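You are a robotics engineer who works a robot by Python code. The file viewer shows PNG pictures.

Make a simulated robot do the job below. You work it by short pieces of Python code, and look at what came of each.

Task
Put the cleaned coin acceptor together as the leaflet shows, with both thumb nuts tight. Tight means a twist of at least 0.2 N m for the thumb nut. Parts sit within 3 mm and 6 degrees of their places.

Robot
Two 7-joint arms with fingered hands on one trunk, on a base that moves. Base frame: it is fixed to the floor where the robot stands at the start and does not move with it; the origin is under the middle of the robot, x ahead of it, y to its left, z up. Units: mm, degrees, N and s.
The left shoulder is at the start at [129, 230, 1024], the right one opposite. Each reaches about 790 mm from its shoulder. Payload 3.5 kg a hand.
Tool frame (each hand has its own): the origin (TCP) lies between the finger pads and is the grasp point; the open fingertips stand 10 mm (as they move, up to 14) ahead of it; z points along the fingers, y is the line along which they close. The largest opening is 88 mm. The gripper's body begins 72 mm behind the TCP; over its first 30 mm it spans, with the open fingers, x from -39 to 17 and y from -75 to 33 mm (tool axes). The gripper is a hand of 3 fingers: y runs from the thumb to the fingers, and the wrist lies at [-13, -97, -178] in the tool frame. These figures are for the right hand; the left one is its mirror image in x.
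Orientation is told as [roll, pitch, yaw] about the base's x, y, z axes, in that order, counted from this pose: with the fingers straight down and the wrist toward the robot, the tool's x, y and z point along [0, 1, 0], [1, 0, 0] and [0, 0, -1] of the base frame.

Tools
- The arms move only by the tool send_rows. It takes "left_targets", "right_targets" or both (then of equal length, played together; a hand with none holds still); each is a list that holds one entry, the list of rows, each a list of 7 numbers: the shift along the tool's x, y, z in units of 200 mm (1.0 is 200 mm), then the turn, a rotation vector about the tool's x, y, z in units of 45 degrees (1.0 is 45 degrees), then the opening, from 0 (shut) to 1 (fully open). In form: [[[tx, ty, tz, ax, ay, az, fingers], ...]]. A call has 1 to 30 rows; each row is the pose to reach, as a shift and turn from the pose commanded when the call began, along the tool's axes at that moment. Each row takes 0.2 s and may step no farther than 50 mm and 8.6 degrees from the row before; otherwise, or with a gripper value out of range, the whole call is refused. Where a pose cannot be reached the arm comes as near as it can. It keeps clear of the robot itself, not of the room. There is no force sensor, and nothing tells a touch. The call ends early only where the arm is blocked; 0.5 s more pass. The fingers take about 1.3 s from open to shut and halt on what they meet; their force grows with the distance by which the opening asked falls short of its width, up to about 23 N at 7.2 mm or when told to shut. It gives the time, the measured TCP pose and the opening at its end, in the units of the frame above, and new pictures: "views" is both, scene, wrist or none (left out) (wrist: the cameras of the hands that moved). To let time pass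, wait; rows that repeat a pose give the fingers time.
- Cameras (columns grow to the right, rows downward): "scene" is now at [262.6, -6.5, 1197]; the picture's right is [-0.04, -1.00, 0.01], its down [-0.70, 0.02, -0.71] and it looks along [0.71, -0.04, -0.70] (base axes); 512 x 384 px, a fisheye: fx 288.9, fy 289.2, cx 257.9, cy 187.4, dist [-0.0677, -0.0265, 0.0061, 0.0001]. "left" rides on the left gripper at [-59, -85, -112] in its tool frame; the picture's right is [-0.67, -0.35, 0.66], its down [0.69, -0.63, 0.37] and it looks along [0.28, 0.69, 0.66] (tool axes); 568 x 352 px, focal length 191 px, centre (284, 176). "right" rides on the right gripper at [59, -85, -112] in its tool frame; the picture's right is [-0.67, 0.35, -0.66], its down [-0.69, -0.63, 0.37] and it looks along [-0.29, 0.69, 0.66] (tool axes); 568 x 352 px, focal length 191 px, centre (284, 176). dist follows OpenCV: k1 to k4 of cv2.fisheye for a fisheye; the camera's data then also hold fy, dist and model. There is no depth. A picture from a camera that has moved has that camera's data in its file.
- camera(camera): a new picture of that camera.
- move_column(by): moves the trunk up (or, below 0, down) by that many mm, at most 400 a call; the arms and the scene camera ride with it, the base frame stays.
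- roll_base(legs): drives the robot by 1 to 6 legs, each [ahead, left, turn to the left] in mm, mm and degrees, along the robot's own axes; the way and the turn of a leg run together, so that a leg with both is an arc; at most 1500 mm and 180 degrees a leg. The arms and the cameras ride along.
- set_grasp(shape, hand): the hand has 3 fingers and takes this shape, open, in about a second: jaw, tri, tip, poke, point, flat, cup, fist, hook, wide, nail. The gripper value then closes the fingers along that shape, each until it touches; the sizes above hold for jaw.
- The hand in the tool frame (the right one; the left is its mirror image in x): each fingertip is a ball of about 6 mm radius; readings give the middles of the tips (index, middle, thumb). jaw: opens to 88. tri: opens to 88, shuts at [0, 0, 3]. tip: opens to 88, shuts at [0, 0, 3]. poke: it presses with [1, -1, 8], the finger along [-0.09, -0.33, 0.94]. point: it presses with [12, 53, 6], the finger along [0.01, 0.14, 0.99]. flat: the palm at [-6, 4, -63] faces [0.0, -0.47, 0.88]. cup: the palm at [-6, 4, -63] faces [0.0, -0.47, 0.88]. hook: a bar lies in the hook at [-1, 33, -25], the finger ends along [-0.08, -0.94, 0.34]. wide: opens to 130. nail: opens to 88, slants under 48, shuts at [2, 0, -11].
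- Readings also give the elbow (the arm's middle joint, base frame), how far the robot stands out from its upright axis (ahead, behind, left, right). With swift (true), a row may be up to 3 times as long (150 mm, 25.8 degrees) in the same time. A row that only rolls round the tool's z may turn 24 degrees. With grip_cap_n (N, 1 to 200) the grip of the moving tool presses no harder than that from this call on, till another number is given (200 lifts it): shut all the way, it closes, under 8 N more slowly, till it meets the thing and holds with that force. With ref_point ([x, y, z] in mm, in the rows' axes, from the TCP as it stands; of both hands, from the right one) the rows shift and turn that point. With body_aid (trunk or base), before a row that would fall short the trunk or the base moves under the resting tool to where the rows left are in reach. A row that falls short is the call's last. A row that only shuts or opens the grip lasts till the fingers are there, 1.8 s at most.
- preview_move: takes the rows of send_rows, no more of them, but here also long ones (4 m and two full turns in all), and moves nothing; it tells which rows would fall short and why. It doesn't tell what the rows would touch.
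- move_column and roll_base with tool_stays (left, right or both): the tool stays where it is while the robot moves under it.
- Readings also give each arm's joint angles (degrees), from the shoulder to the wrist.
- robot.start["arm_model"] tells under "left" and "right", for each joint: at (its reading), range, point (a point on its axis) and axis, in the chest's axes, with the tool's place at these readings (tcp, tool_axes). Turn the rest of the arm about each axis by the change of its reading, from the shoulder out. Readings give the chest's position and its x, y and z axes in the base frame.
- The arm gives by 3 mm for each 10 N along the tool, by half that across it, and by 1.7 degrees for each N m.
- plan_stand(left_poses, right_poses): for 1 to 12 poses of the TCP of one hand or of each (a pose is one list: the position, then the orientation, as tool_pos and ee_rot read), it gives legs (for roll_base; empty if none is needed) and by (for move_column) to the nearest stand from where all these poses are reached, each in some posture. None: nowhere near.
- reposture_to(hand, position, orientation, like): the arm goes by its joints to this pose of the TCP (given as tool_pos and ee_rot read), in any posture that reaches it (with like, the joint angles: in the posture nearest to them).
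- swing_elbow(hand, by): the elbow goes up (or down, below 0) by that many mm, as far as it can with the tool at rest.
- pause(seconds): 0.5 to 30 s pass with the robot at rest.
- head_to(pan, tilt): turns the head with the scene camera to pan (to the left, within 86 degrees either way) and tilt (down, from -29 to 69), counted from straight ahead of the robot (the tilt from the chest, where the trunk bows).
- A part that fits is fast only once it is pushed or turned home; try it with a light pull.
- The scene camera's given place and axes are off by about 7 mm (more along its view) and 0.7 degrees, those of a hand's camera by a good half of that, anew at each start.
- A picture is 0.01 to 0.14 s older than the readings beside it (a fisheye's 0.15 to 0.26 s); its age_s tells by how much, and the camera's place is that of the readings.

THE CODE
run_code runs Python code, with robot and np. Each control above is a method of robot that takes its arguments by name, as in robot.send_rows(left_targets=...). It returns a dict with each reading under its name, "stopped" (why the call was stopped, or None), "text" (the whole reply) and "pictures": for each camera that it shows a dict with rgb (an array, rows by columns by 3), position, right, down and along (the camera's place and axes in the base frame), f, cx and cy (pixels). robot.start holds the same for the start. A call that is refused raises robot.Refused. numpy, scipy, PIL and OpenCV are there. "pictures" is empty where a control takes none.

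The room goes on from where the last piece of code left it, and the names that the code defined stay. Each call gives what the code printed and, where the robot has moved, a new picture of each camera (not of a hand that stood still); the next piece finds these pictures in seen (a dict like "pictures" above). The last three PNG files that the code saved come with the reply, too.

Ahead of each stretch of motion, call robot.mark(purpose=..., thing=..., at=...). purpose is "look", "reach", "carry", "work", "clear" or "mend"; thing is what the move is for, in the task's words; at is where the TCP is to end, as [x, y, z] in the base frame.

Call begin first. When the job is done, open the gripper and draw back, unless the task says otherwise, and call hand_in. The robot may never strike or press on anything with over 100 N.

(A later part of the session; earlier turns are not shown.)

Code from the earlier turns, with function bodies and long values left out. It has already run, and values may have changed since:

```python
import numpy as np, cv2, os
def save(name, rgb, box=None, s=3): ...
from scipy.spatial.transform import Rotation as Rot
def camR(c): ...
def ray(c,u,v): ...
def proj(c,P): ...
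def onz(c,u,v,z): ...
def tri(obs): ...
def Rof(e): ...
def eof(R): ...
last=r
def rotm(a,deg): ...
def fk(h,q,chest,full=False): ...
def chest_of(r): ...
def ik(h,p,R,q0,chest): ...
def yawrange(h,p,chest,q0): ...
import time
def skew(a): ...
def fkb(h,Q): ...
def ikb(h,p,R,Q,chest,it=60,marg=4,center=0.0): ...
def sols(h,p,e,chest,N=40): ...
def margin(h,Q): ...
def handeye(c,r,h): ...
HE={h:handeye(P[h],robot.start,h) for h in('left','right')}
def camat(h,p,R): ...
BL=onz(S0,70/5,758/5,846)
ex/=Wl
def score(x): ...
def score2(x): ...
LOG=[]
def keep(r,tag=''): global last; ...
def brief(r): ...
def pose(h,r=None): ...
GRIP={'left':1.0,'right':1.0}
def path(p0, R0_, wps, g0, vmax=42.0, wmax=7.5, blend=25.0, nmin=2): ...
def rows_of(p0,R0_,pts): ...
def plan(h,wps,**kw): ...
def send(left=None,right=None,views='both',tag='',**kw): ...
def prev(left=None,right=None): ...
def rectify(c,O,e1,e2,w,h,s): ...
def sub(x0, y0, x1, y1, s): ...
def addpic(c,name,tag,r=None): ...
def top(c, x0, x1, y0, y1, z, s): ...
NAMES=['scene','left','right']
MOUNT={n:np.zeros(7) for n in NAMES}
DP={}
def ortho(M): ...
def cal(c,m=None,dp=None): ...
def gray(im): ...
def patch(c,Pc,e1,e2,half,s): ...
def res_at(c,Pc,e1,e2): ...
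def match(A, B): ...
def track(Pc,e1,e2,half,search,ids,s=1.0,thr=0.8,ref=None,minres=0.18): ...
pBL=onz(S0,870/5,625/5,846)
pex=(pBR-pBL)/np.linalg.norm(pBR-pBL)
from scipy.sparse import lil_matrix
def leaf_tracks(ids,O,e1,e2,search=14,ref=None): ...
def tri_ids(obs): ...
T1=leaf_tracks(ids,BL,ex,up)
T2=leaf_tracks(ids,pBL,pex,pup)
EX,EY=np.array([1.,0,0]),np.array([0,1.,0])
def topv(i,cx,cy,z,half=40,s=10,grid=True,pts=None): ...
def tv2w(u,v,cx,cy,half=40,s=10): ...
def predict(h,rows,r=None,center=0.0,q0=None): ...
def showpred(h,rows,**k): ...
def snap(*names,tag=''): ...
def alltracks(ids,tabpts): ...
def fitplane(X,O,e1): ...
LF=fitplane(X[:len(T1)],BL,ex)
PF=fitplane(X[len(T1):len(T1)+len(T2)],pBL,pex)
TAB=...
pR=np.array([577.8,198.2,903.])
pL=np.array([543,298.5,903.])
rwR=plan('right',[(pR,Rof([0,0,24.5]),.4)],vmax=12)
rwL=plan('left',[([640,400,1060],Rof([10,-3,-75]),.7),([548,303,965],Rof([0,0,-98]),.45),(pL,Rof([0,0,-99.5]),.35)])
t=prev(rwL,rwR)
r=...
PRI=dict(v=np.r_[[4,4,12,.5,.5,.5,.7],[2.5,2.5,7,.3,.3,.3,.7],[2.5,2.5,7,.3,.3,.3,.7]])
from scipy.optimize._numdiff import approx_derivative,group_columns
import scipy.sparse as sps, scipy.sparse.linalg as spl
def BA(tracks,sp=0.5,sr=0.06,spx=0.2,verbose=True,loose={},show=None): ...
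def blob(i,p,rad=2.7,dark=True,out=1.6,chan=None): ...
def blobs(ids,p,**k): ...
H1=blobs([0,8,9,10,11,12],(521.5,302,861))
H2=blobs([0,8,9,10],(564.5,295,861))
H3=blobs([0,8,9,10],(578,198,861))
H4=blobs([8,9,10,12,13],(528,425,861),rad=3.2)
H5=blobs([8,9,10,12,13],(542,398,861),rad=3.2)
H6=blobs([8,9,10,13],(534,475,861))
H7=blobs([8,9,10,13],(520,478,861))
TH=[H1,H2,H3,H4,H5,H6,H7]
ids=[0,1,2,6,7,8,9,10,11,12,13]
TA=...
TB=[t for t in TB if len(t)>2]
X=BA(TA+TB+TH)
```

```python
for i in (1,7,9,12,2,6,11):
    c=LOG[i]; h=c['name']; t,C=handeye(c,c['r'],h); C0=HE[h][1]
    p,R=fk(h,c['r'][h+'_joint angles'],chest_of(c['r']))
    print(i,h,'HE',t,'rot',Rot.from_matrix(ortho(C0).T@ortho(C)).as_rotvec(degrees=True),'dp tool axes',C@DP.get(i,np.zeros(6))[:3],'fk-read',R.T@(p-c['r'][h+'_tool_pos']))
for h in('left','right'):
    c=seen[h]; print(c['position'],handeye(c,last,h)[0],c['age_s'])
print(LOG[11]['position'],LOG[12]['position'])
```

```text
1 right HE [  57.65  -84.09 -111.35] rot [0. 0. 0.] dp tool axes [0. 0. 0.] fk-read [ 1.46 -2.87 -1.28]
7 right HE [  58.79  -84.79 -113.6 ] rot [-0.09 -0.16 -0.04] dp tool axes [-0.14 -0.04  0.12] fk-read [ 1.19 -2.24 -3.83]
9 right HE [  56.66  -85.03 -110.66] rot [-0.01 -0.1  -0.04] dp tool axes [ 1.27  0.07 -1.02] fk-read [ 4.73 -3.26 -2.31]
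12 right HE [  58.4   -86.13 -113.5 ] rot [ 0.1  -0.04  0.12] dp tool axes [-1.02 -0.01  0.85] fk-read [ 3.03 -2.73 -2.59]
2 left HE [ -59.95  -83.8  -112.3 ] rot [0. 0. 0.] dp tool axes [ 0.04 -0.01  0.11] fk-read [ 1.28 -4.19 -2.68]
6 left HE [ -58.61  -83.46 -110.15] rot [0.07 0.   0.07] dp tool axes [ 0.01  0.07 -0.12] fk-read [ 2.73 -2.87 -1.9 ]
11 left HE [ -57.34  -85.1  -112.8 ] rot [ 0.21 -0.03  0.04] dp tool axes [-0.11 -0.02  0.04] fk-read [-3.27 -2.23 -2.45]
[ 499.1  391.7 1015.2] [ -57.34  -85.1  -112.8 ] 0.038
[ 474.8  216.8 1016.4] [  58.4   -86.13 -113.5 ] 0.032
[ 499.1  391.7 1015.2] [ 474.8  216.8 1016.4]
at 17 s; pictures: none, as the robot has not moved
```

```python
HEN={}
for h,ii in(('left',(2,6,11)),('right',(1,7,9,12))):
    hs=[handeye(LOG[i],LOG[i]['r'],h) for i in ii]; HEN[h]=(np.mean([x[0] for x in hs],0),ortho(np.mean([x[1] for x in hs],0)))
WT=dict(p=0.75,r=0.5)
def nominal(c):
    key=(WT['p'],WT['r'])
    if c.get('nk')!=key:
        M=ortho(camR(c)); p=np.array(c['position'],float)
        if c['name']!='scene':
            tp,R=pose(c['name'],c['r']); t,C=HEN[c['name']]
            M=ortho(M*(1-WT['r'])+WT['r']*R@C)
            p=p*(1-WT['p'])+WT['p']*(tp+M@C.T@t)
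        c['nk']=key; c['np']=p; c['nM']=M
    return c['np'],c['nM']
def cal(c,m=None,dp=None):
    if isinstance(c,(int,np.integer)): c=LOG[c]
    m=MOUNT[c['name']] if m is None else m
    dp=DP.get(c['id'],np.zeros(6)) if dp is None else dp
    p,M=nominal(c); d=dict(c)
    d['position']=p+M@(m[:3]+dp[:3])
    M=M@Rot.from_rotvec(m[3:6]+dp[3:],degrees=True).as_matrix()
    d['right'],d['down'],d['along']=M[:,0],M[:,1],M[:,2]
    d['f']=c['f']+m[6]
    if 'fy' in c: d['fy']=c['fy']+m[6]
    return d
TB2=[TB[0]]
lo={i:2 for i in range(len(LOG)) if LOG[i]['name']=='scene'}
for w in (1.0,0.75):
    WT['p']=w; X=BA(TA+TB2+TH,loose=lo,show=6); print(X[len(TA):])
```

```text
scene [ 2.64 -4.42 11.83 -0.11 -0.22 -0.39 -0.71] +- [0.92 1.6  1.28 0.12 0.1  0.11 0.42]
left [ 2.24 -0.43  5.07 -0.19  0.09 -0.08 -0.31] +- [1.37 1.06 1.48 0.12 0.13 0.1  0.56]
right [-3.38 -2.19 -9.8   0.09 -0.11  0.33  0.  ] +- [1.35 0.93 1.42 0.1  0.14 0.08 0.58]
6 left 14 med 0.05 max 0.13 [ 0.18  0.09  0.16 -0.02  0.01  0.01]
7 right 8 med 0.04 max 0.11 [-0.16 -0.01  0.05 -0.   -0.02 -0.  ]
8 scene 25 med 0.05 max 0.82 [ 0.26 -0.39  0.71 -0.06  0.02 -0.02]
9 right 17 med 0.07 max 0.20 [-0.18 -0.39  0.31 -0.01 -0.02  0.  ]
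10 scene 27 med 0.07 max 0.20 [-0.45 -0.2  -1.34  0.04 -0.05 -0.02]
11 left 1 med 0.02 max 0.02 [-0.11 -0.04  0.04  0.   -0.01  0.  ]
12 right 7 med 0.04 max 0.09 [ 0.21  0.31 -0.41  0.01  0.04  0.02]
13 scene 20 med 0.04 max 0.13 [ 0.13  0.12  0.64 -0.    0.04 -0.03]
[[ 659.83 -201.74  857.27]
 [ 520.75  303.56  860.69]
 [ 564.07  296.01  861.07]
 [ 578.8   198.34  862.77]
 [ 527.88  429.31  858.54]
 [ 541.25  402.36  858.79]
 [ 533.4   478.53  860.38]
 [ 518.94  482.32  860.18]]
scene [ 2.93 -4.72 11.95 -0.13 -0.22 -0.4  -0.67] +- [0.92 1.6  1.28 0.12 0.1  0.11 0.42]
left [ 2.01 -0.57  5.04 -0.19  0.1  -0.09 -0.2 ] +- [1.38 1.06 1.48 0.12 0.13 0.1  0.56]
right [-2.89 -2.36 -9.36  0.06 -0.13  0.31 -0.14] +- [1.35 0.93 1.42 0.1  0.14 0.08 0.58]
6 left 14 med 0.05 max 0.13 [ 0.14  0.05  0.13 -0.02  0.    0.  ]
7 right 8 med 0.04 max 0.11 [-0.16  0.02  0.07 -0.01 -0.02 -0.  ]
8 scene 25 med 0.06 max 0.51 [ 0.24 -0.3   0.73 -0.07  0.02 -0.02]
9 right 17 med 0.06 max 0.20 [-0.18 -0.59  0.02  0.01 -0.02  0.01]
10 scene 27 med 0.06 max 0.48 [-0.38 -0.19 -1.37  0.03 -0.06 -0.02]
11 left 1 med 0.01 max 0.01 [-0.09 -0.04  0.03  0.   -0.    0.  ]
12 right 7 med 0.04 max 0.08 [ 0.23  0.47 -0.14  0.    0.04  0.01]
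13 scene 20 med 0.04 max 0.13 [ 0.18  0.14  0.62 -0.    0.04 -0.03]
[[ 660.07 -201.88  857.63]
 [ 521.15  303.33  860.73]
 [ 564.47  295.8   861.06]
 [ 579.22  198.12  862.81]
 [ 528.29  429.13  858.47]
 [ 541.61  402.12  858.84]
 [ 533.8   478.35  860.31]
 [ 519.35  482.15  860.1 ]]
at 17 s; pictures: none, as the robot has not moved
```

```python
WT['p']=0.9; X=BA(TA+TB2+TH,loose=lo,verbose=False)
def crop(i,P3,half=30,s=10,pts=None,circ=None,lines=None,gain=1.0):
    c=cal(i); u,v=proj(c,P3)[0]; u0,v0=int(round(u))-half,int(round(v))-half
    M=np.array([[s,0,-u0*s],[0,s,-v0*s]],float)
    im=cv2.warpAffine(np.ascontiguousarray(c['rgb']),M,(2*half*s,2*half*s),flags=cv2.INTER_CUBIC)
    if gain!=1: im=(255*(im/255.)**(1/gain)).astype(np.uint8)
    f=lambda P_:((proj(c,P_)-[u0,v0])*s)
    for p in (pts if pts is not None else []): cv2.drawMarker(im,tuple(int(x) for x in f(p)[0].round()),(255,0,0),cv2.MARKER_CROSS,9,1)
    for p,rad in (circ or []):
        d=np.asarray(p)-c['position']; d/=np.linalg.norm(d); a=np.cross(d,[0,0,1.]); a/=np.linalg.norm(a); b=np.cross(d,a)
        t=np.linspace(0,2*np.pi,40)[:,None]; cv2.polylines(im,[f(p+rad*(a*np.cos(t)+b*np.sin(t))).round().astype(np.int32)],True,(255,255,0),1)
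    for L in (lines or []):
        col=(255,0,255)
        if isinstance(L,tuple): L,col=L
        cv2.polylines(im,[f(L).round().astype(np.int32)],False,col,1)
    cv2.putText(im,'%d %s u0=%d v0=%d s=%d'%(i,c['name'],u0,v0,s),(4,14),0,0.45,(255,255,0),1)
    return im
def tips(h,r=None):
    r=r or last; p,R=pose(h,r); return p+np.array(r[h+'_fingertips'])@R.T
def ring(p,rad,n=30):
    t=np.linspace(0,2*np.pi,n); return np.asarray(p,float)+rad*np.c_[np.cos(t),np.sin(t),0*t]
cir=[(p,6) for h in('left','right') for p in tips(h)]
save('a.png',np.vstack([np.hstack([crop(12,pose('right')[0],50,7,circ=cir,gain=1.5),crop(12,pose('left')[0],50,7,circ=cir,gain=1.5)]),np.hstack([crop(11,pose('left')[0],50,7,circ=cir,gain=1.5),crop(13,pose('left')[0],50,7,circ=cir,gain=1.5)])]),None,1)
```

```text
at 17 s; pictures: a.png
```

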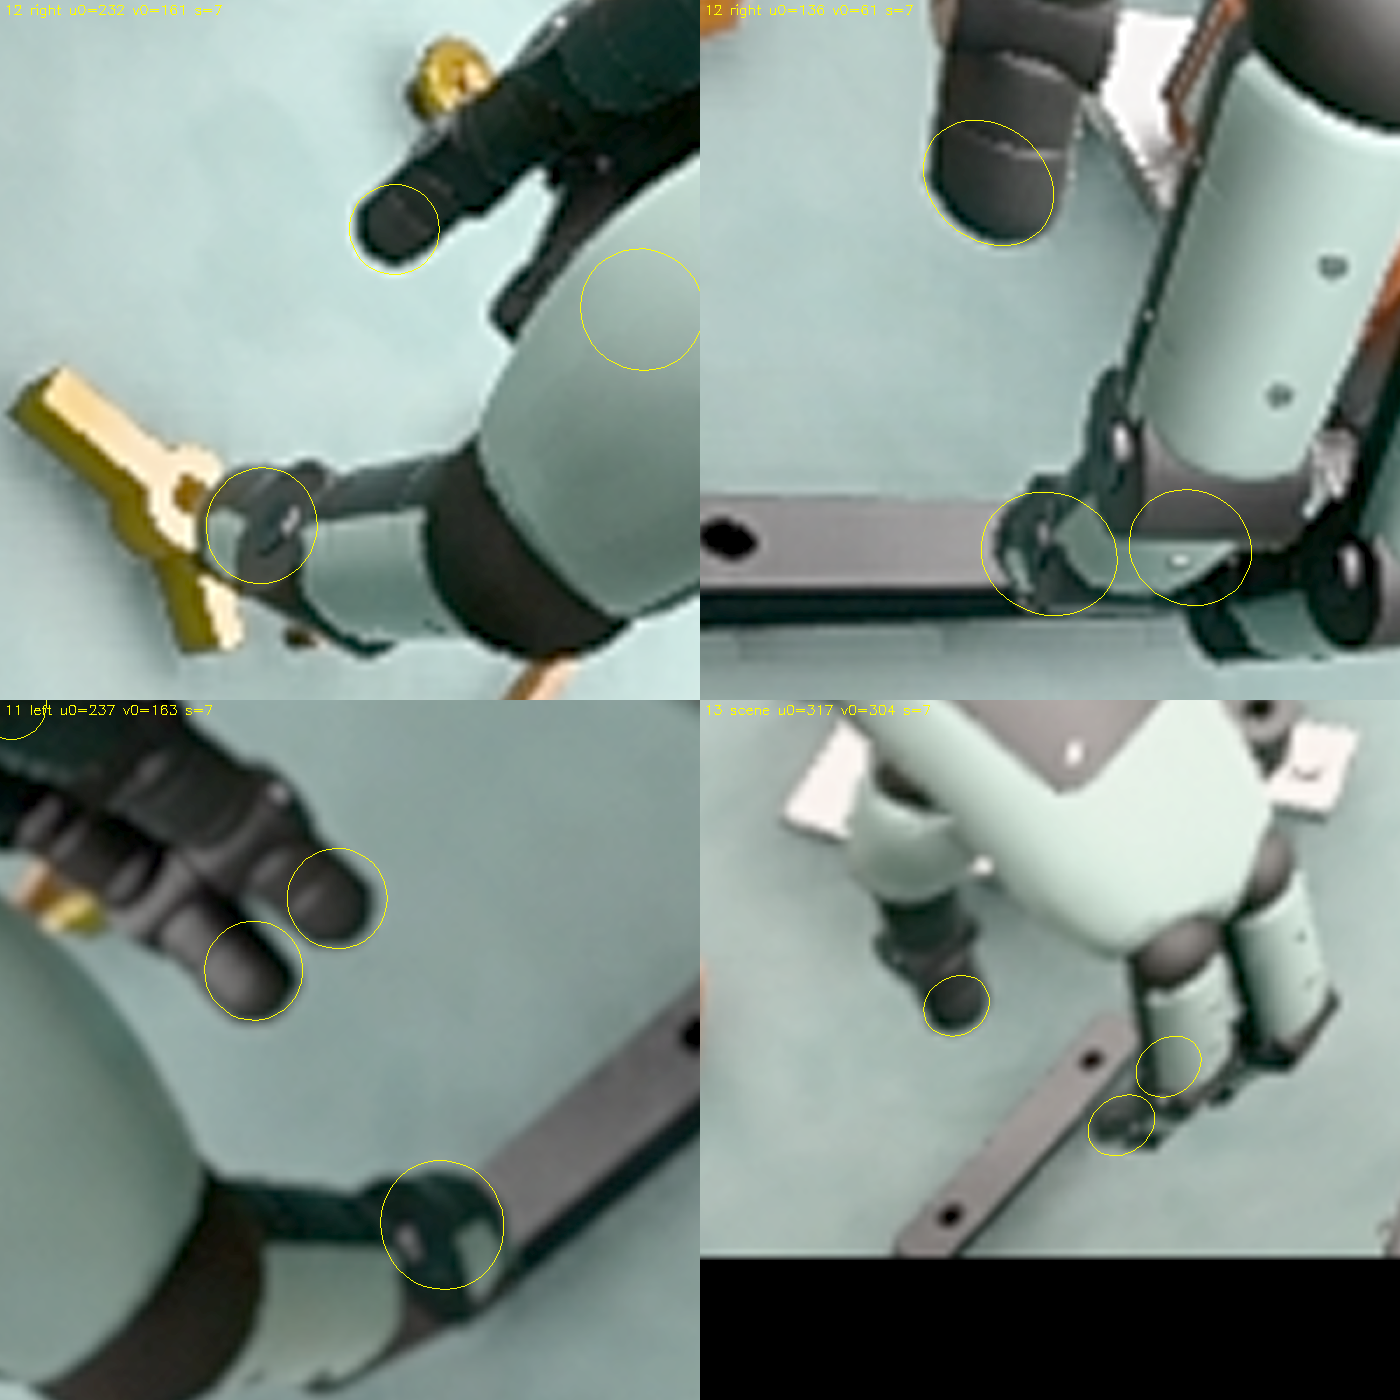

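```python
print(X[len(TA):])
pR=np.array([579.2,198.2,863.6]); pL=np.array([542.7,299.6,863.4])
robot.mark(purpose="reach",thing="dark rail (left hand) and brass cradle (right hand)",at=pL.tolist())
rwR=plan('right',[(pR,Rof([0,0,25]),.30)],vmax=12)
rwL=plan('left',[(pL,Rof([0,0,-99.9]),.27)],vmax=12)
r=send(rwL,rwR,views='none'); time.sleep(0.3); a=snap('left','right','scene')
print(r['left_fingertips'],r['right_fingertips'])
cir=[(p,6) for h in('left','right') for p in tips(h)]
save('a.png',np.vstack([np.hstack([crop(a[1],pose('right')[0],50,7,circ=cir,gain=1.5),crop(a[1],pose('left')[0],50,7,circ=cir,gain=1.5)]),np.hstack([crop(a[0],pose('left')[0],50,7,circ=cir,gain=1.5),crop(a[2],pose('left')[0],50,7,circ=cir,gain=1.5)])]),None,1)
```

```text
[[ 659.93 -201.8   857.41]
 [ 520.91  303.47  860.71]
 [ 564.23  295.93  861.06]
 [ 578.97  198.25  862.79]
 [ 528.05  429.25  858.51]
 [ 541.39  402.27  858.81]
 [ 533.57  478.46  860.35]
 [ 519.11  482.26  860.15]]
t 18.1 stopped None base [113.3, 162.0, 0.4] chest [186.3, 164.6, 1002.7]
  left [542.8, 300.6, 863.6] [0.2, -0.3, -99.7] gap 21.9 q [91.6, 81.1, -61.7, 124.2, 140.7, -70.9, -21.5] elb [418.8, 641.9, 1039.3]
  right [579.2, 196.7, 864.7] [0.1, -0.1, 25.0] gap 27.3 q [108.8, 42.9, -70.7, 124.0, 91.3, -101.4, 113.5] elb [537.3, -141.5, 1038.6]
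  pics {}
snap {'left': 14, 'right': 15, 'scene': 16}
[[-4.6, 18.1, 3.4], [8.1, 16.7, 4.6], [0.3, -19.4, 2.7]] [[0.6, 19.0, 2.5], [-6.2, -2.7, -40.2], [0.3, -19.1, 1.5]]
at 18 s; pictures: scene, right, left, a.png
```

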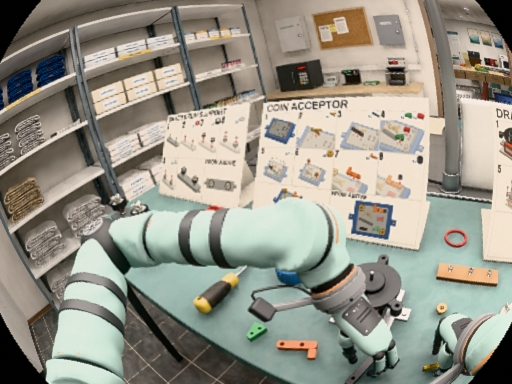

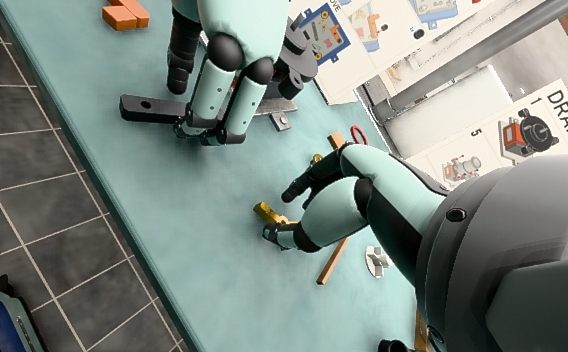

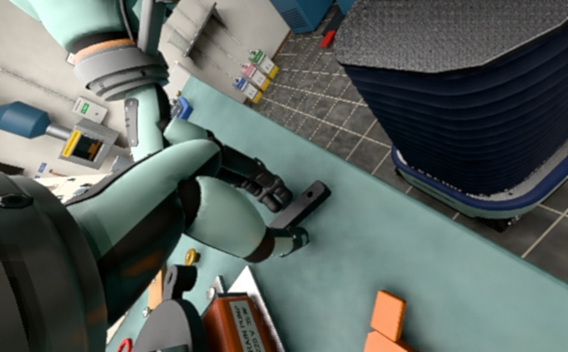

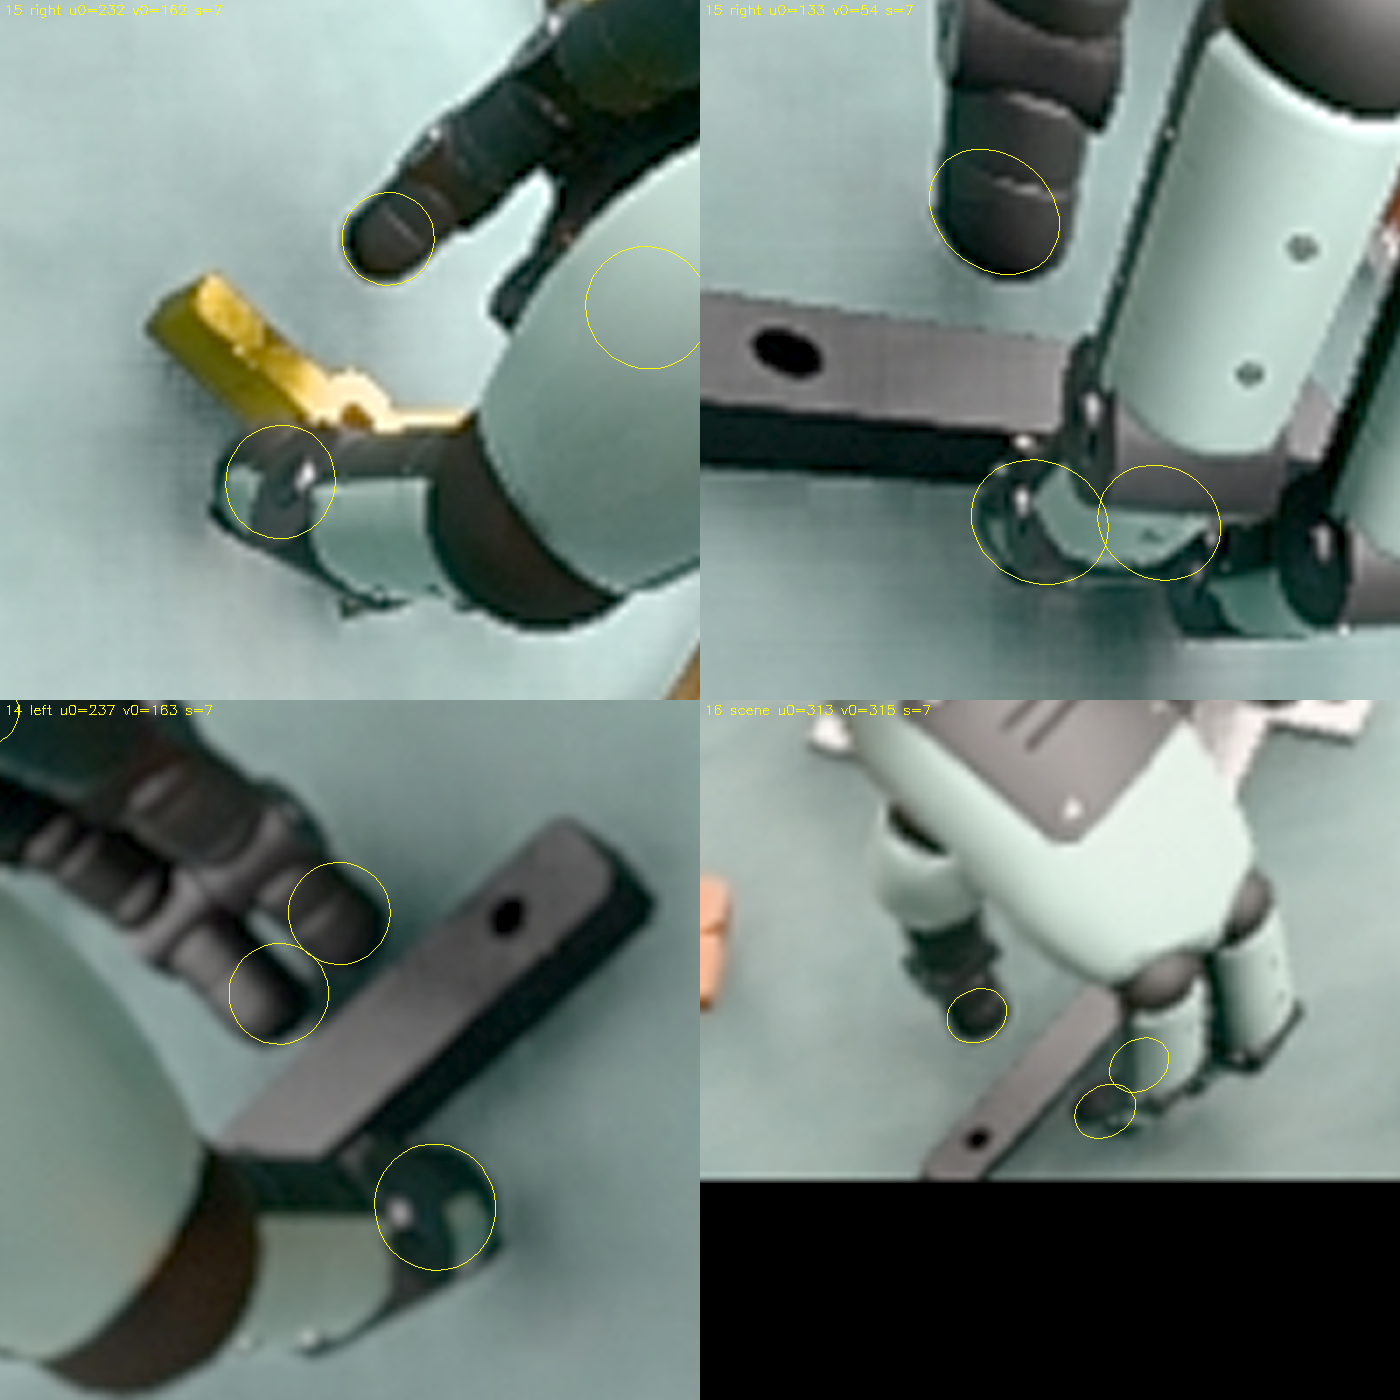

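```python
def rz(a): return rotm([0,0,1],a)
def pic_dir(a): return rz(a)@np.array([0,-1.,0])   # direction of a part's long axis at angle a (0 = to the right)
def place(poly,p,a,z=None):
    poly=np.asarray(poly,float); e1=pic_dir(a); e2=rz(a)@np.array([1.,0,0])
    W=np.asarray(p,float)+poly[:,:1]*e1+poly[:,1:2]*e2
    if z is not None: W[:,2]=z
    return W
def rect(x0,x1,y0,y1): return np.array([[x0,y0],[x1,y0],[x1,y1],[x0,y1],[x0,y0]],float)
def circ2(x,y,r,n=25): t=np.linspace(0,2*np.pi,n); return np.c_[x+r*np.cos(t),y+r*np.sin(t)]
def r2(poly,a): return poly@rz(a)[:2,:2].T
CRADLE=[rect(-26,-6.5,-2.5,2.5),circ2(0,0,7),circ2(0,0,2.6),r2(rect(6.7,21,-2,2),38),r2(rect(6.7,21,-2,2),-38)]
RAIL=[rect(-34,34,-5.5,5.5),circ2(-22,0,2.5),circ2(22,0,2.5)]
def wire(model,p,a,zb=None):
    L=[place(q,p,a) for q in model]
    if zb is not None: L+=[(place(q,p,a,zb),(0,255,255)) for q in model if len(q)!=25 or np.ptp(q[:,0])>8]
    return L
H1+=blobs([14,15,16],(521,303.4,860.8)); TH[0]=H1
TA,_=alltracks([0,1,2,6,7,8,9,10,11,12,13,14,15,16],[])
lo={i:2 for i in range(len(LOG)) if LOG[i]['name']=='scene'}
X=BA(TA+TB2+TH,loose=lo,sp=0.6,show=11); print(X[len(TA):])
cr=X[len(TA)+3]; ra=(X[len(TA)+1]+X[len(TA)+2])/2
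W=wire(CRADLE,cr,25,852.6)+wire(RAIL,ra,80.1,852.6)
save('a.png',np.vstack([np.hstack([crop(15,cr,30,12,lines=W,gain=1.3),crop(12,cr,30,12,lines=W,gain=1.3)]),np.hstack([crop(14,ra-[15,0,0],36,10,lines=W,gain=1.8),crop(15,ra-[20,0,0],36,10,lines=W,gain=1.5)])]),None,1)
def toolpose(i):
    c=cal(i); h=c['name']; m=MOUNT[h]; t,C=HEN[h]
    Cc=C@Rot.from_rotvec(m[3:6],degrees=True).as_matrix(); tc=t+C@m[:3]
    R=camR(c)@Cc.T; return c['position']-R@tc,R
for i,p_ in((15,cr),(14,ra)):
    p,R=toolpose(i); print(p,eof(R),'part in tool',R.T@(p_-p))
```

```text
[(14, [520.8, 303.7], 2.5), (15, [520.5, 302.5], 2.7), (16, [520.2, 303.7], 2.6)]
scene [ 2.83 -4.66 12.07 -0.15 -0.21 -0.4  -0.68] +- [0.96 1.63 1.32 0.12 0.1  0.11 0.41]
left [ 2.28 -0.46  5.11 -0.22  0.1  -0.1  -0.29] +- [1.39 1.09 1.51 0.12 0.14 0.1  0.58]
right [-3.03 -2.61 -9.5   0.05 -0.16  0.29 -0.22] +- [1.35 0.97 1.41 0.1  0.14 0.08 0.57]
11 left 1 med 0.01 max 0.01 [-0.09 -0.04  0.03  0.   -0.    0.  ]
12 right 7 med 0.03 max 0.06 [ 0.28  0.64 -0.47 -0.01  0.04  0.02]
13 scene 21 med 0.03 max 0.10 [ 0.29  0.02  0.43 -0.01  0.01 -0.01]
14 left 1 med 0.01 max 0.01 [-0.08 -0.01  0.01  0.   -0.    0.  ]
15 right 4 med 0.04 max 0.06 [-0.11 -0.47  0.15  0.02 -0.02 -0.02]
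16 scene 21 med 0.06 max 0.17 [ 0.47 -0.03  0.49 -0.01  0.01  0.01]
[[ 659.47 -201.58  857.85]
 [ 520.89  303.55  860.47]
 [ 564.17  295.91  861.03]
 [ 578.95  198.22  862.69]
 [ 527.89  429.05  858.7 ]
 [ 541.23  402.12  858.94]
 [ 533.4   478.24  860.5 ]
 [ 518.96  482.04  860.29]]
[579.33 197.35 864.58] [ 0.12 -0.12 25.1 ] part in tool [0.95 0.02 1.9 ]
[542.94 300.66 863.67] [  0.18  -0.32 -99.71] part in tool [-0.26  0.97  2.93]
at 18 s; pictures: a.png
```

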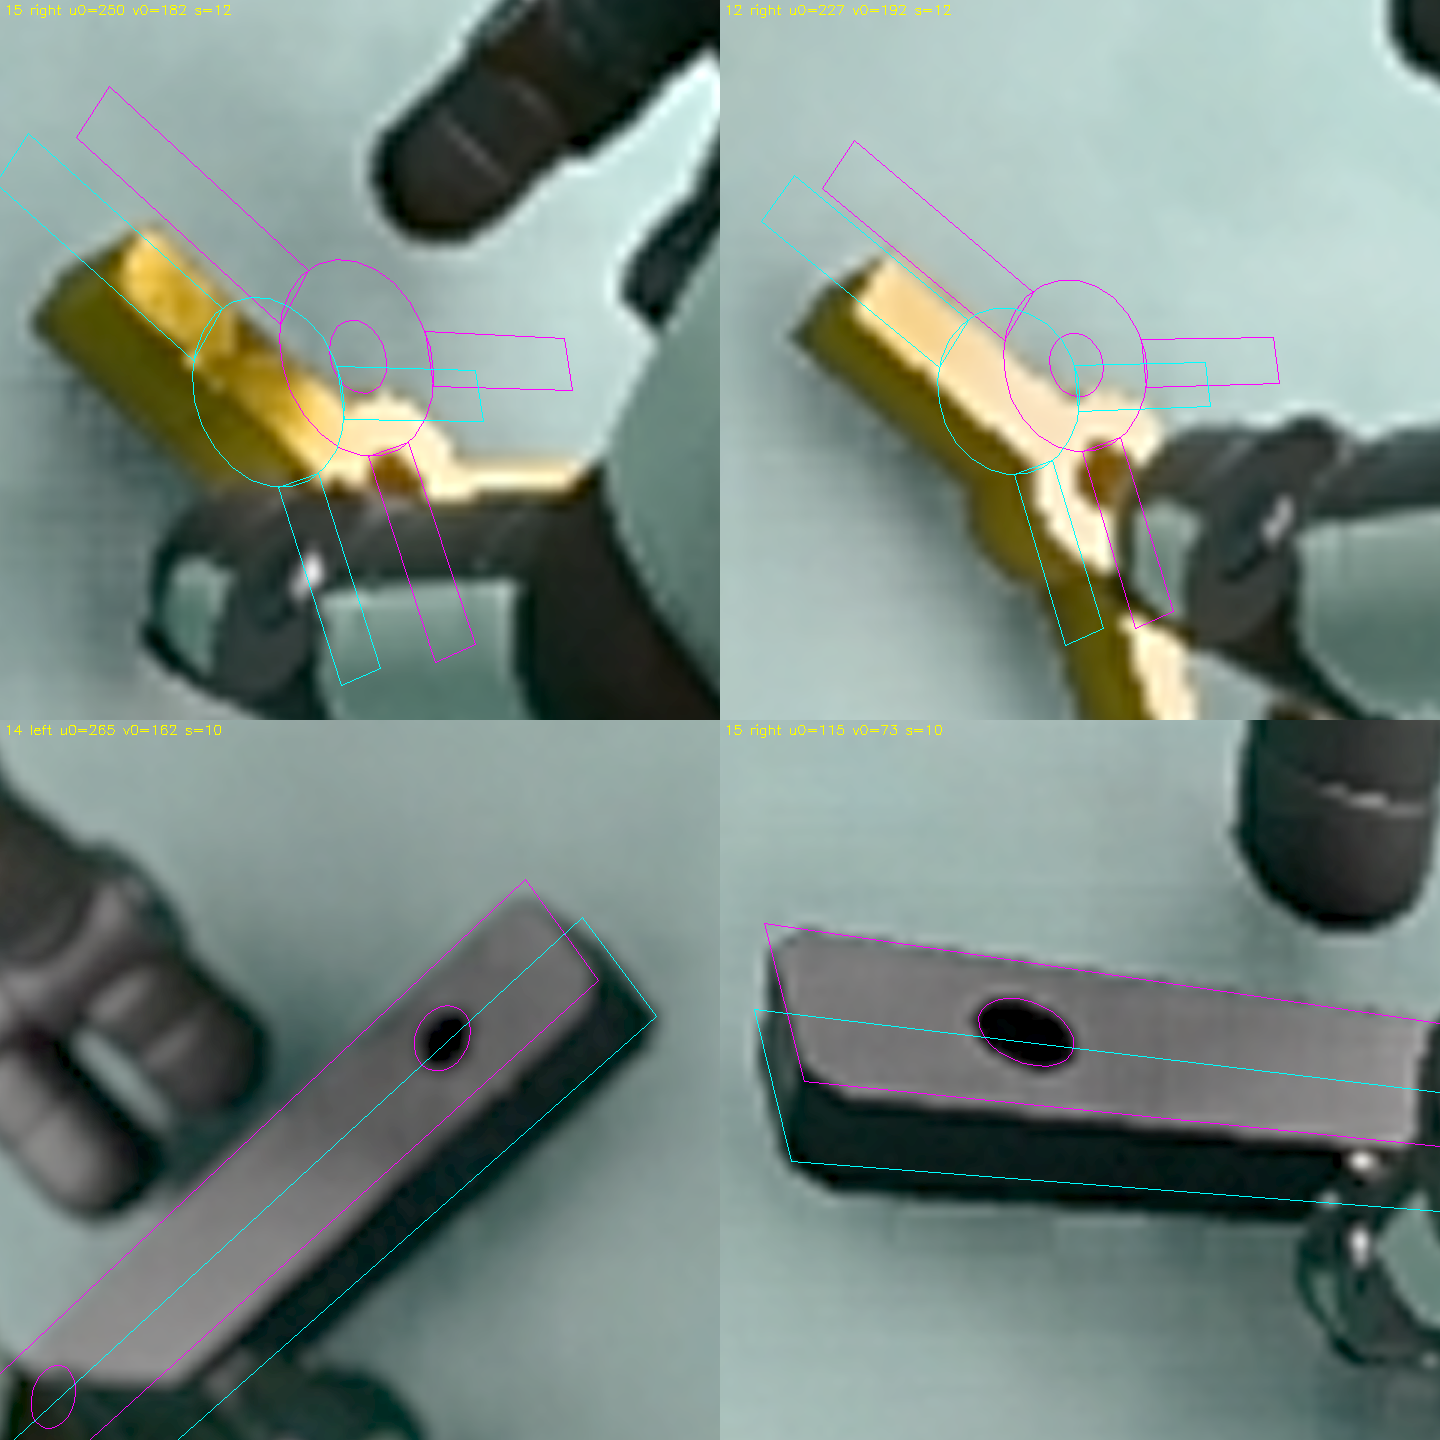

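```python
H3=blobs([0,8,9,10,13],(578.5,188,860.5),rad=2.4); TH[2]=H3
X=BA(TA+TB2+TH,loose=lo,sp=0.6,show=11); print(X[len(TA):])
cr=X[len(TA)+3]; ra=(X[len(TA)+1]+X[len(TA)+2])/2
W=wire(CRADLE,cr,25,851.3)+wire(RAIL,ra,80.1,851.3)
save('a.png',np.vstack([np.hstack([crop(15,cr,30,12,lines=W,gain=1.3),crop(12,cr,30,12,lines=W,gain=1.3)]),np.hstack([crop(9,cr,24,15,lines=W,gain=1.),crop(15,ra-[20,0,0],36,10,lines=W,gain=1.5)])]),None,1)
for i,p_ in((15,cr),(14,ra)):
    p,R=toolpose(i); print(p,eof(R),'part in tool',R.T@(p_-p))
```

```text
[(0, [578.1, 188.8], 2.6), (8, [578.0, 188.4], 2.7), (9, [577.7, 189.0], 2.7), (10, [578.0, 188.4], 2.6), (13, [578.5, 186.6], 3.2)]
scene [ 2.65 -3.88 11.97 -0.07 -0.19 -0.42 -0.61] +- [0.96 1.62 1.32 0.12 0.1  0.11 0.41]
left [ 2.26 -0.57  4.87 -0.21  0.08 -0.1  -0.25] +- [1.39 1.09 1.5  0.12 0.14 0.1  0.58]
right [ -2.08  -2.46 -10.28   0.04  -0.27   0.26  -0.12] +- [1.33 0.97 1.4  0.1  0.14 0.08 0.56]
11 left 1 med 0.01 max 0.01 [-0.07 -0.03  0.03  0.   -0.    0.  ]
12 right 7 med 0.03 max 0.06 [ 0.23  0.61 -0.46 -0.01  0.04  0.02]
13 scene 22 med 0.05 max 0.89 [ 0.14  0.31  0.52  0.02  0.03 -0.02]
14 left 1 med 0.00 max 0.00 [-0.05  0.01  0.01 -0.   -0.    0.  ]
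15 right 4 med 0.04 max 0.07 [-0.2  -0.35  0.11  0.02 -0.02 -0.03]
16 scene 21 med 0.05 max 0.18 [ 0.51  0.16  0.49  0.01  0.01 -0.  ]
[[ 659.72 -201.73  857.75]
 [ 520.81  303.51  860.5 ]
 [ 564.26  295.98  860.74]
 [ 577.6   188.51  861.  ]
 [ 527.42  428.49  859.74]
 [ 540.85  401.8   859.65]
 [ 532.79  477.25  861.91]
 [ 518.35  480.94  861.83]]
[579.23 197.29 864.51] [ 0.11 -0.12 25.11] part in tool [-7.27 -5.2   3.48]
[542.93 300.69 863.65] [  0.18  -0.32 -99.71] part in tool [-0.24  0.98  3.03]
at 18 s; pictures: a.png
```

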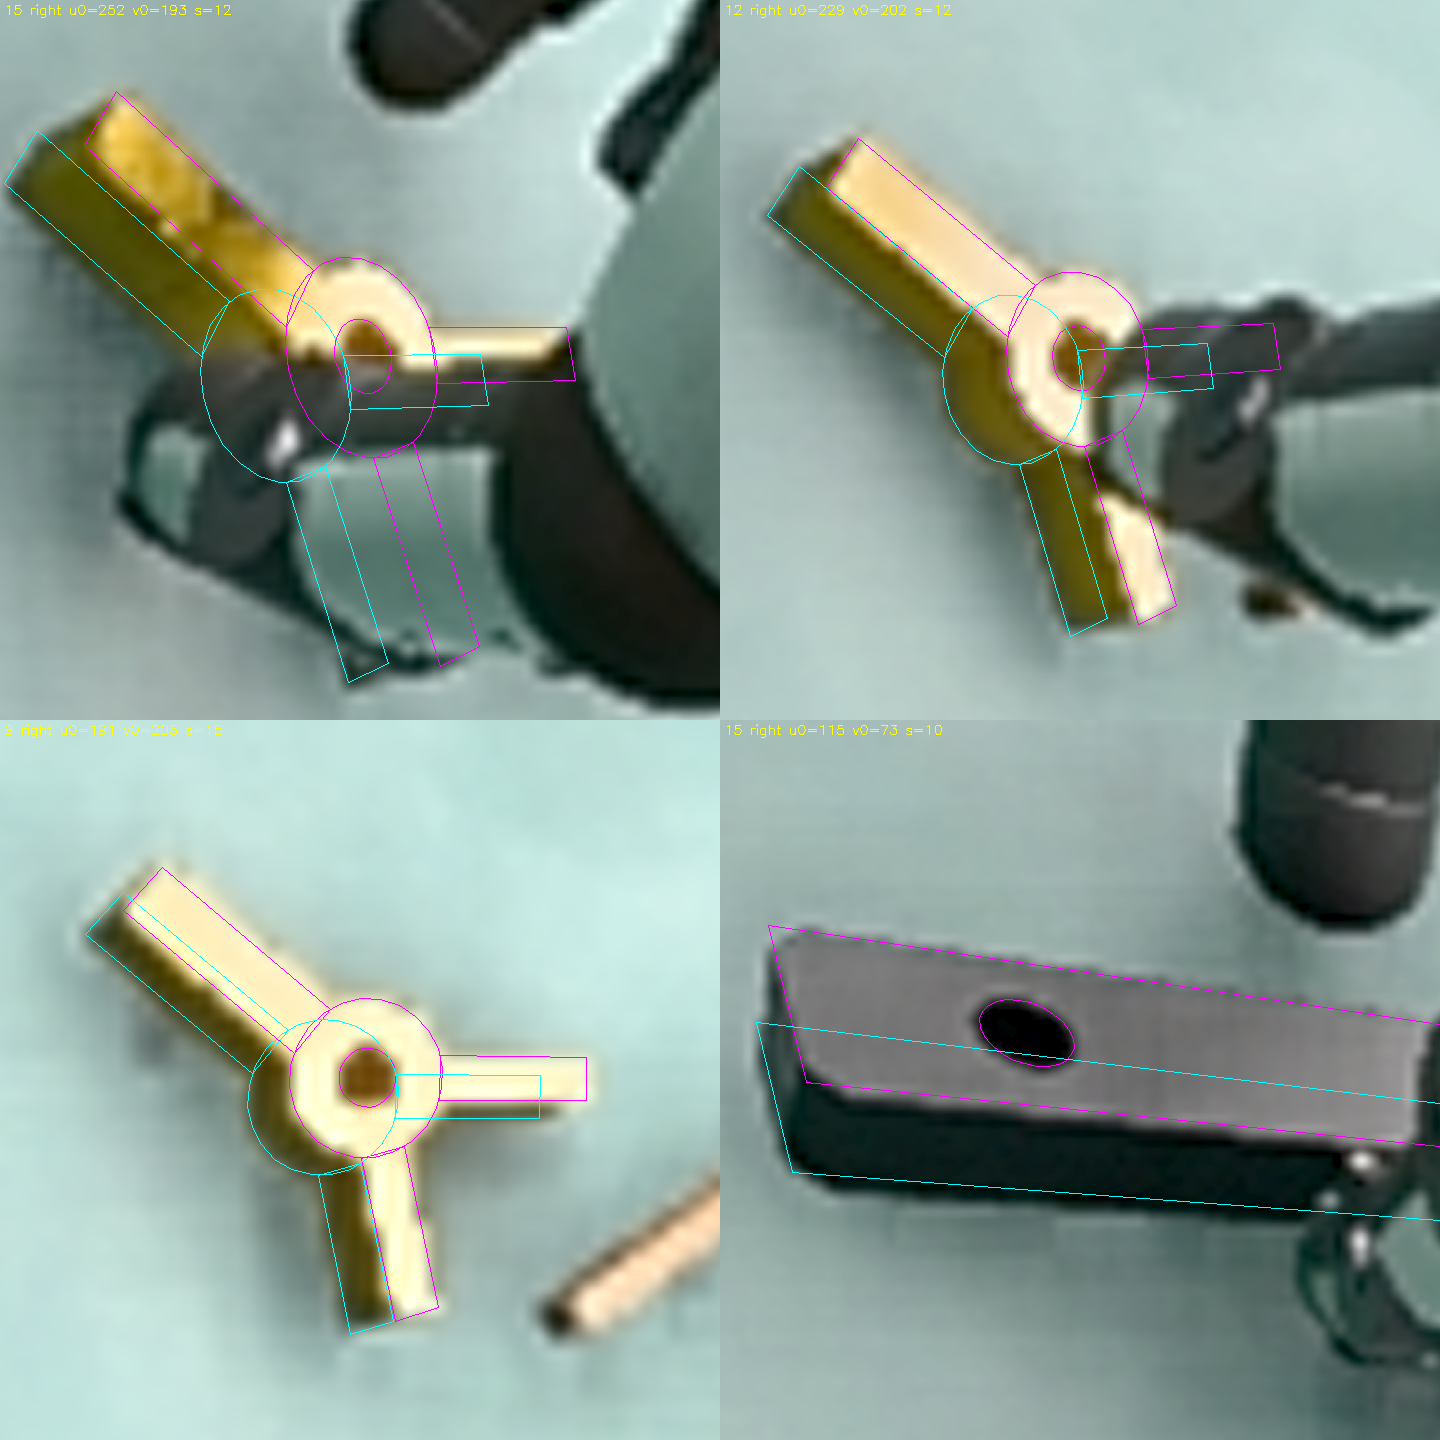

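```python
TH[2]=H3[:4]
CMD={'left':(np.array([542.9,300.6,863.6]),Rof([0.15,-0.25,-99.75])),'right':(np.array([579.2,197.2,864.3]),Rof([0.1,-0.1,25.05]))}
def plan(h,wps,**kw):
    p0,R_=CMD[h]; return rows_of(p0,R_,path(p0,R_,wps,GRIP[h],**kw))
def explicit(h,pts):
    p0,R_=CMD[h]; return rows_of(p0,R_,[(np.asarray(p,float),R,g) for p,R,g in pts])
def send(left=None,right=None,views='none',tag='',**kw):
    a={}
    n=max(len(left or []),len(right or []))
    for h,rw in(('left',left),('right',right)):
        if rw: a[h+'_targets']=[rw+[rw[-1]]*(n-len(rw))]
    r=keep(robot.send_rows(views=views,**a,**kw),tag)
    print('t',r['t'],'stopped',r['stopped'],'chest',r['chest position'])
    if r['stopped']: print(r['text'])
    for h,rw in(('left',left),('right',right)):
        if rw:
            GRIP[h]=rw[-1][6]; p0,R_=CMD[h]; w=np.array(rw[-1])
            CMD[h]=(p0+R_@w[:3]*200,R_@Rot.from_rotvec(w[3:6]*45,degrees=True).as_matrix())
            p,R=pose(h,r)
            print(' ',h,'cmd',CMD[h][0].round(1),eof(CMD[h][1]).round(1),'read-cmd',(p-CMD[h][0]).round(1),Rot.from_matrix(R@CMD[h][1].T).as_rotvec(degrees=True).round(2),'gap',r[h+'_finger_gap'],'elb',r[h+'_elbow'],'\n    q',r[h+'_joint angles'],'tips',r[h+'_fingertips'])
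    return r
pR=np.array([577.6,188.5,861.6]); pL=np.array([542.6,299.7,861.7])
RR=Rof([0,0,25]); RL=Rof([0,0,-99.85])
rwR=explicit('right',[((CMD['right'][0]+pR)/2,RR,.3),(pR,RR,.3),(pR,RR,.26),(pR,RR,0)])
rwL=explicit('left',[((CMD['left'][0]+pL)/2,RL,.27),(pL,RL,.27),(pL,RL,.23),(pL,RL,0)])
robot.mark(purpose="reach",thing="brass cradle (right hand) and dark rail (left hand)",at=pR.tolist())
r=send(rwL,rwR,grip_cap_n=12); time.sleep(0.3); a=snap('left','right')
W=wire(CRADLE,cr,25,851)+wire(RAIL,ra,80.1,851)
save('a.png',np.hstack([crop(a[1],cr,30,12,lines=W,gain=1.3),crop(a[0],ra-[15,0,0],36,10,lines=W,gain=1.8)]),None,1)
```

```text
t 20.7 stopped None chest [186.4, 164.5, 1002.6]
  left cmd [542.6 299.7 861.7] [  0.    0.  -99.8] read-cmd [0.  0.9 2. ] [ 0.07  0.39 -0.35] gap 8.4 elb [423.7, 639.4, 1042.2] 
    q [91.9, 80.3, -62.0, 123.7, 141.0, -71.6, -21.4] tips [[-3.9, 8.8, 2.9], [9.9, 7.8, 3.3], [0.3, -10.8, 1.4]]
  right cmd [577.6 188.5 861.6] [ 0.  0. 25.] read-cmd [-1.1  0.3 -1. ] [ 0.13 -0.05  0.  ] gap 10.3 elb [535.7, -149.5, 1042.6] 
    q [107.9, 44.4, -70.8, 125.8, 90.8, -101.1, 113.6] tips [[1.0, 9.8, 3.2], [-7.7, -2.7, -44.0], [0.5, -10.4, 2.6]]
snap {'left': 17, 'right': 18}
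at 21 s; pictures: scene, right, left, a.png
```

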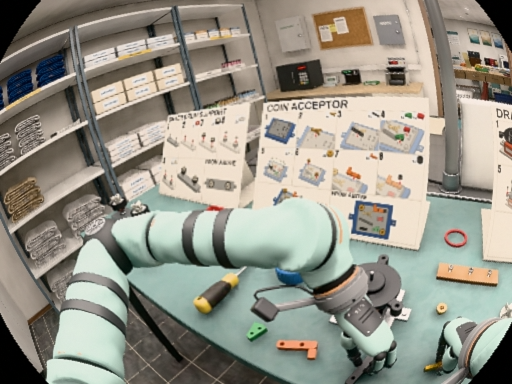

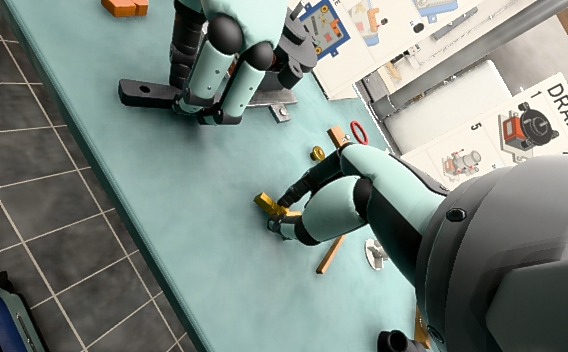

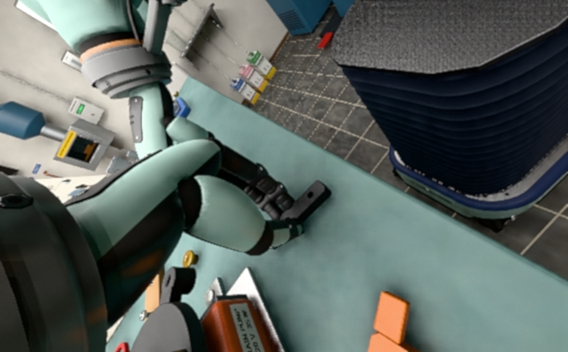

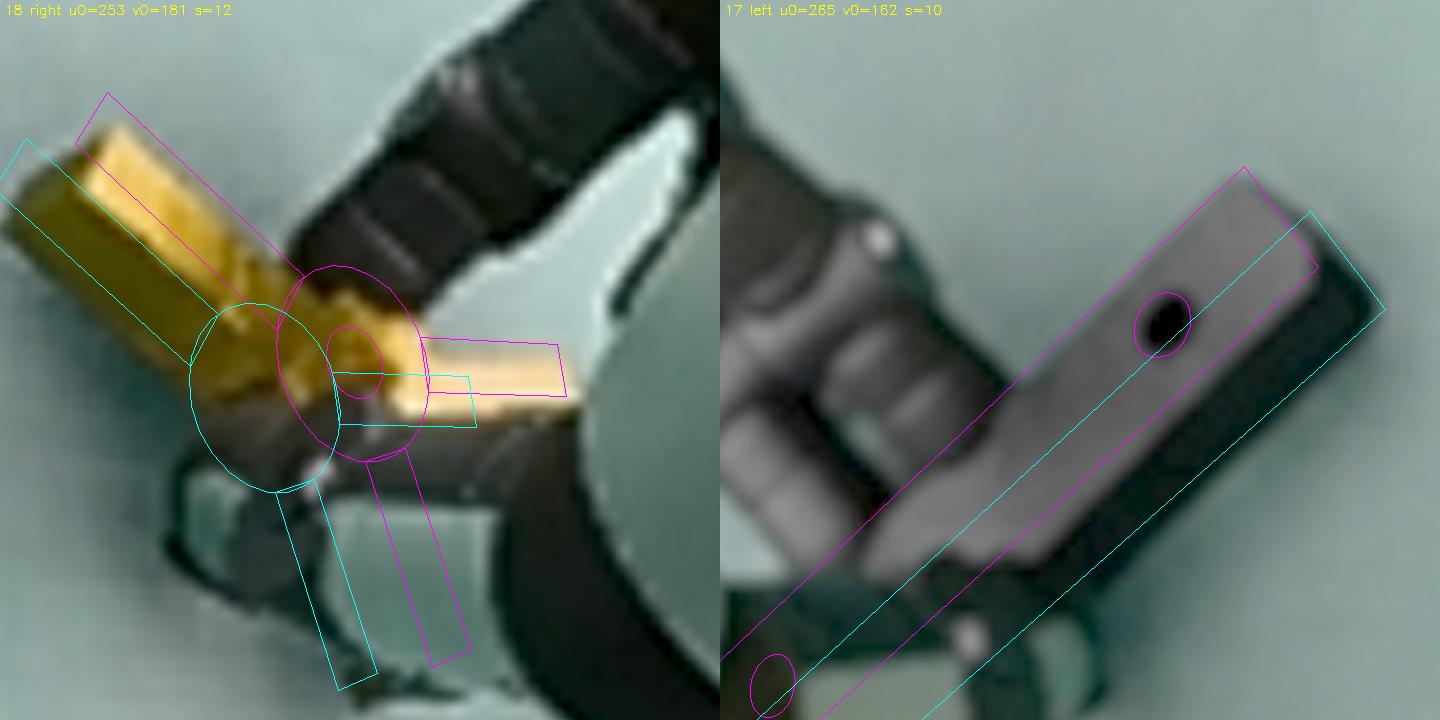

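```python
robot.mark(purpose="carry",thing="brass cradle (right hand) and dark rail (left hand)",at=[700,-295,885])
pR=CMD['right'][0]; pL=CMD['left'][0]
zs=[6,16,32,54,76,88]
rwR=explicit('right',[(pR+[0,0,z],RR,0) for z in zs])
rwL=explicit('left',[(pL+[0,0,z],Rof([0,0,-99.85+y]),0) for z,y in zip(zs,[0,0,3,10,17,22])])
r=send(rwL,rwR); time.sleep(0.3); a=snap('left','right')
r=keep(robot.head_to(pan=-28,tilt=30)); b0=np.array(r['robot x, y, heading'])
r=keep(robot.roll_base(legs=[[25,-322,0]]),'roll2'); brief(r)
r=keep(robot.pause(seconds=0.5)); brief(r)
a=snap('left','right','scene')
save('a.png',LOG[a[2]]['rgb'],None,3)
```

```text
t 22.8 stopped None chest [186.2, 163.8, 1001.5]
  left cmd [542.6 299.7 949.7] [  0.    0.  -77.9] read-cmd [-0.3 -2.4  1.1] [ 0.12 -0.08 -0.15] gap 9.0 elb [394.1, 644.9, 1089.6] 
    q [106.3, 87.3, -60.5, 127.5, 139.9, -71.2, 7.5] tips [[-5.1, 8.4, 3.0], [8.9, 8.9, 2.8], [0.3, -10.8, 1.4]]
  right cmd [577.6 188.5 949.6] [ 0.  0. 25.] read-cmd [-3.3  0.7 -0.2] [-0.36 -0.17  0.  ] gap 1.1 elb [522.1, -147.7, 1101.3] 
    q [120.1, 47.4, -65.6, 121.4, 107.5, -103.9, 110.5] tips [[0.9, 6.8, 4.0], [-7.4, -3.4, -39.8], [-0.1, -7.8, 3.6]]
snap {'left': 19, 'right': 20}
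t 26.9 stopped None base [136.8, -161.4, 0.3] chest [213.3, -158.1, 1001.3]
  left [570.5, -23.1, 950.8] [0.0, 0.1, -78.0] gap 7.9 q [106.2, 87.3, -60.5, 127.5, 139.9, -71.2, 7.5] elb [422.5, 323.0, 1088.1]
  right [603.9, -131.8, 948.4] [-0.4, 0.1, 25.0] gap 0.0 q [120.0, 47.3, -65.7, 121.3, 107.4, -103.9, 110.5] elb [550.3, -468.0, 1099.4]
  pics {'scene': 22}
t 27.4 stopped None base [136.8, -161.2, 0.3] chest [214.7, -158.4, 1000.3]
  left [569.6, -23.5, 950.6] [0.1, 0.1, -78.0] gap 7.9 q [106.2, 87.3, -60.5, 127.5, 139.9, -71.2, 7.5] elb [422.5, 323.0, 1088.1]
  right [603.2, -132.1, 949.0] [-0.4, 0.0, 25.0] gap 0.0 q [120.0, 47.3, -65.7, 121.3, 107.4, -103.9, 110.5] elb [550.3, -468.0, 1099.4]
  pics {}
snap {'left': 23, 'right': 24, 'scene': 25}
at 27 s; pictures: scene, right, left, a.png
```

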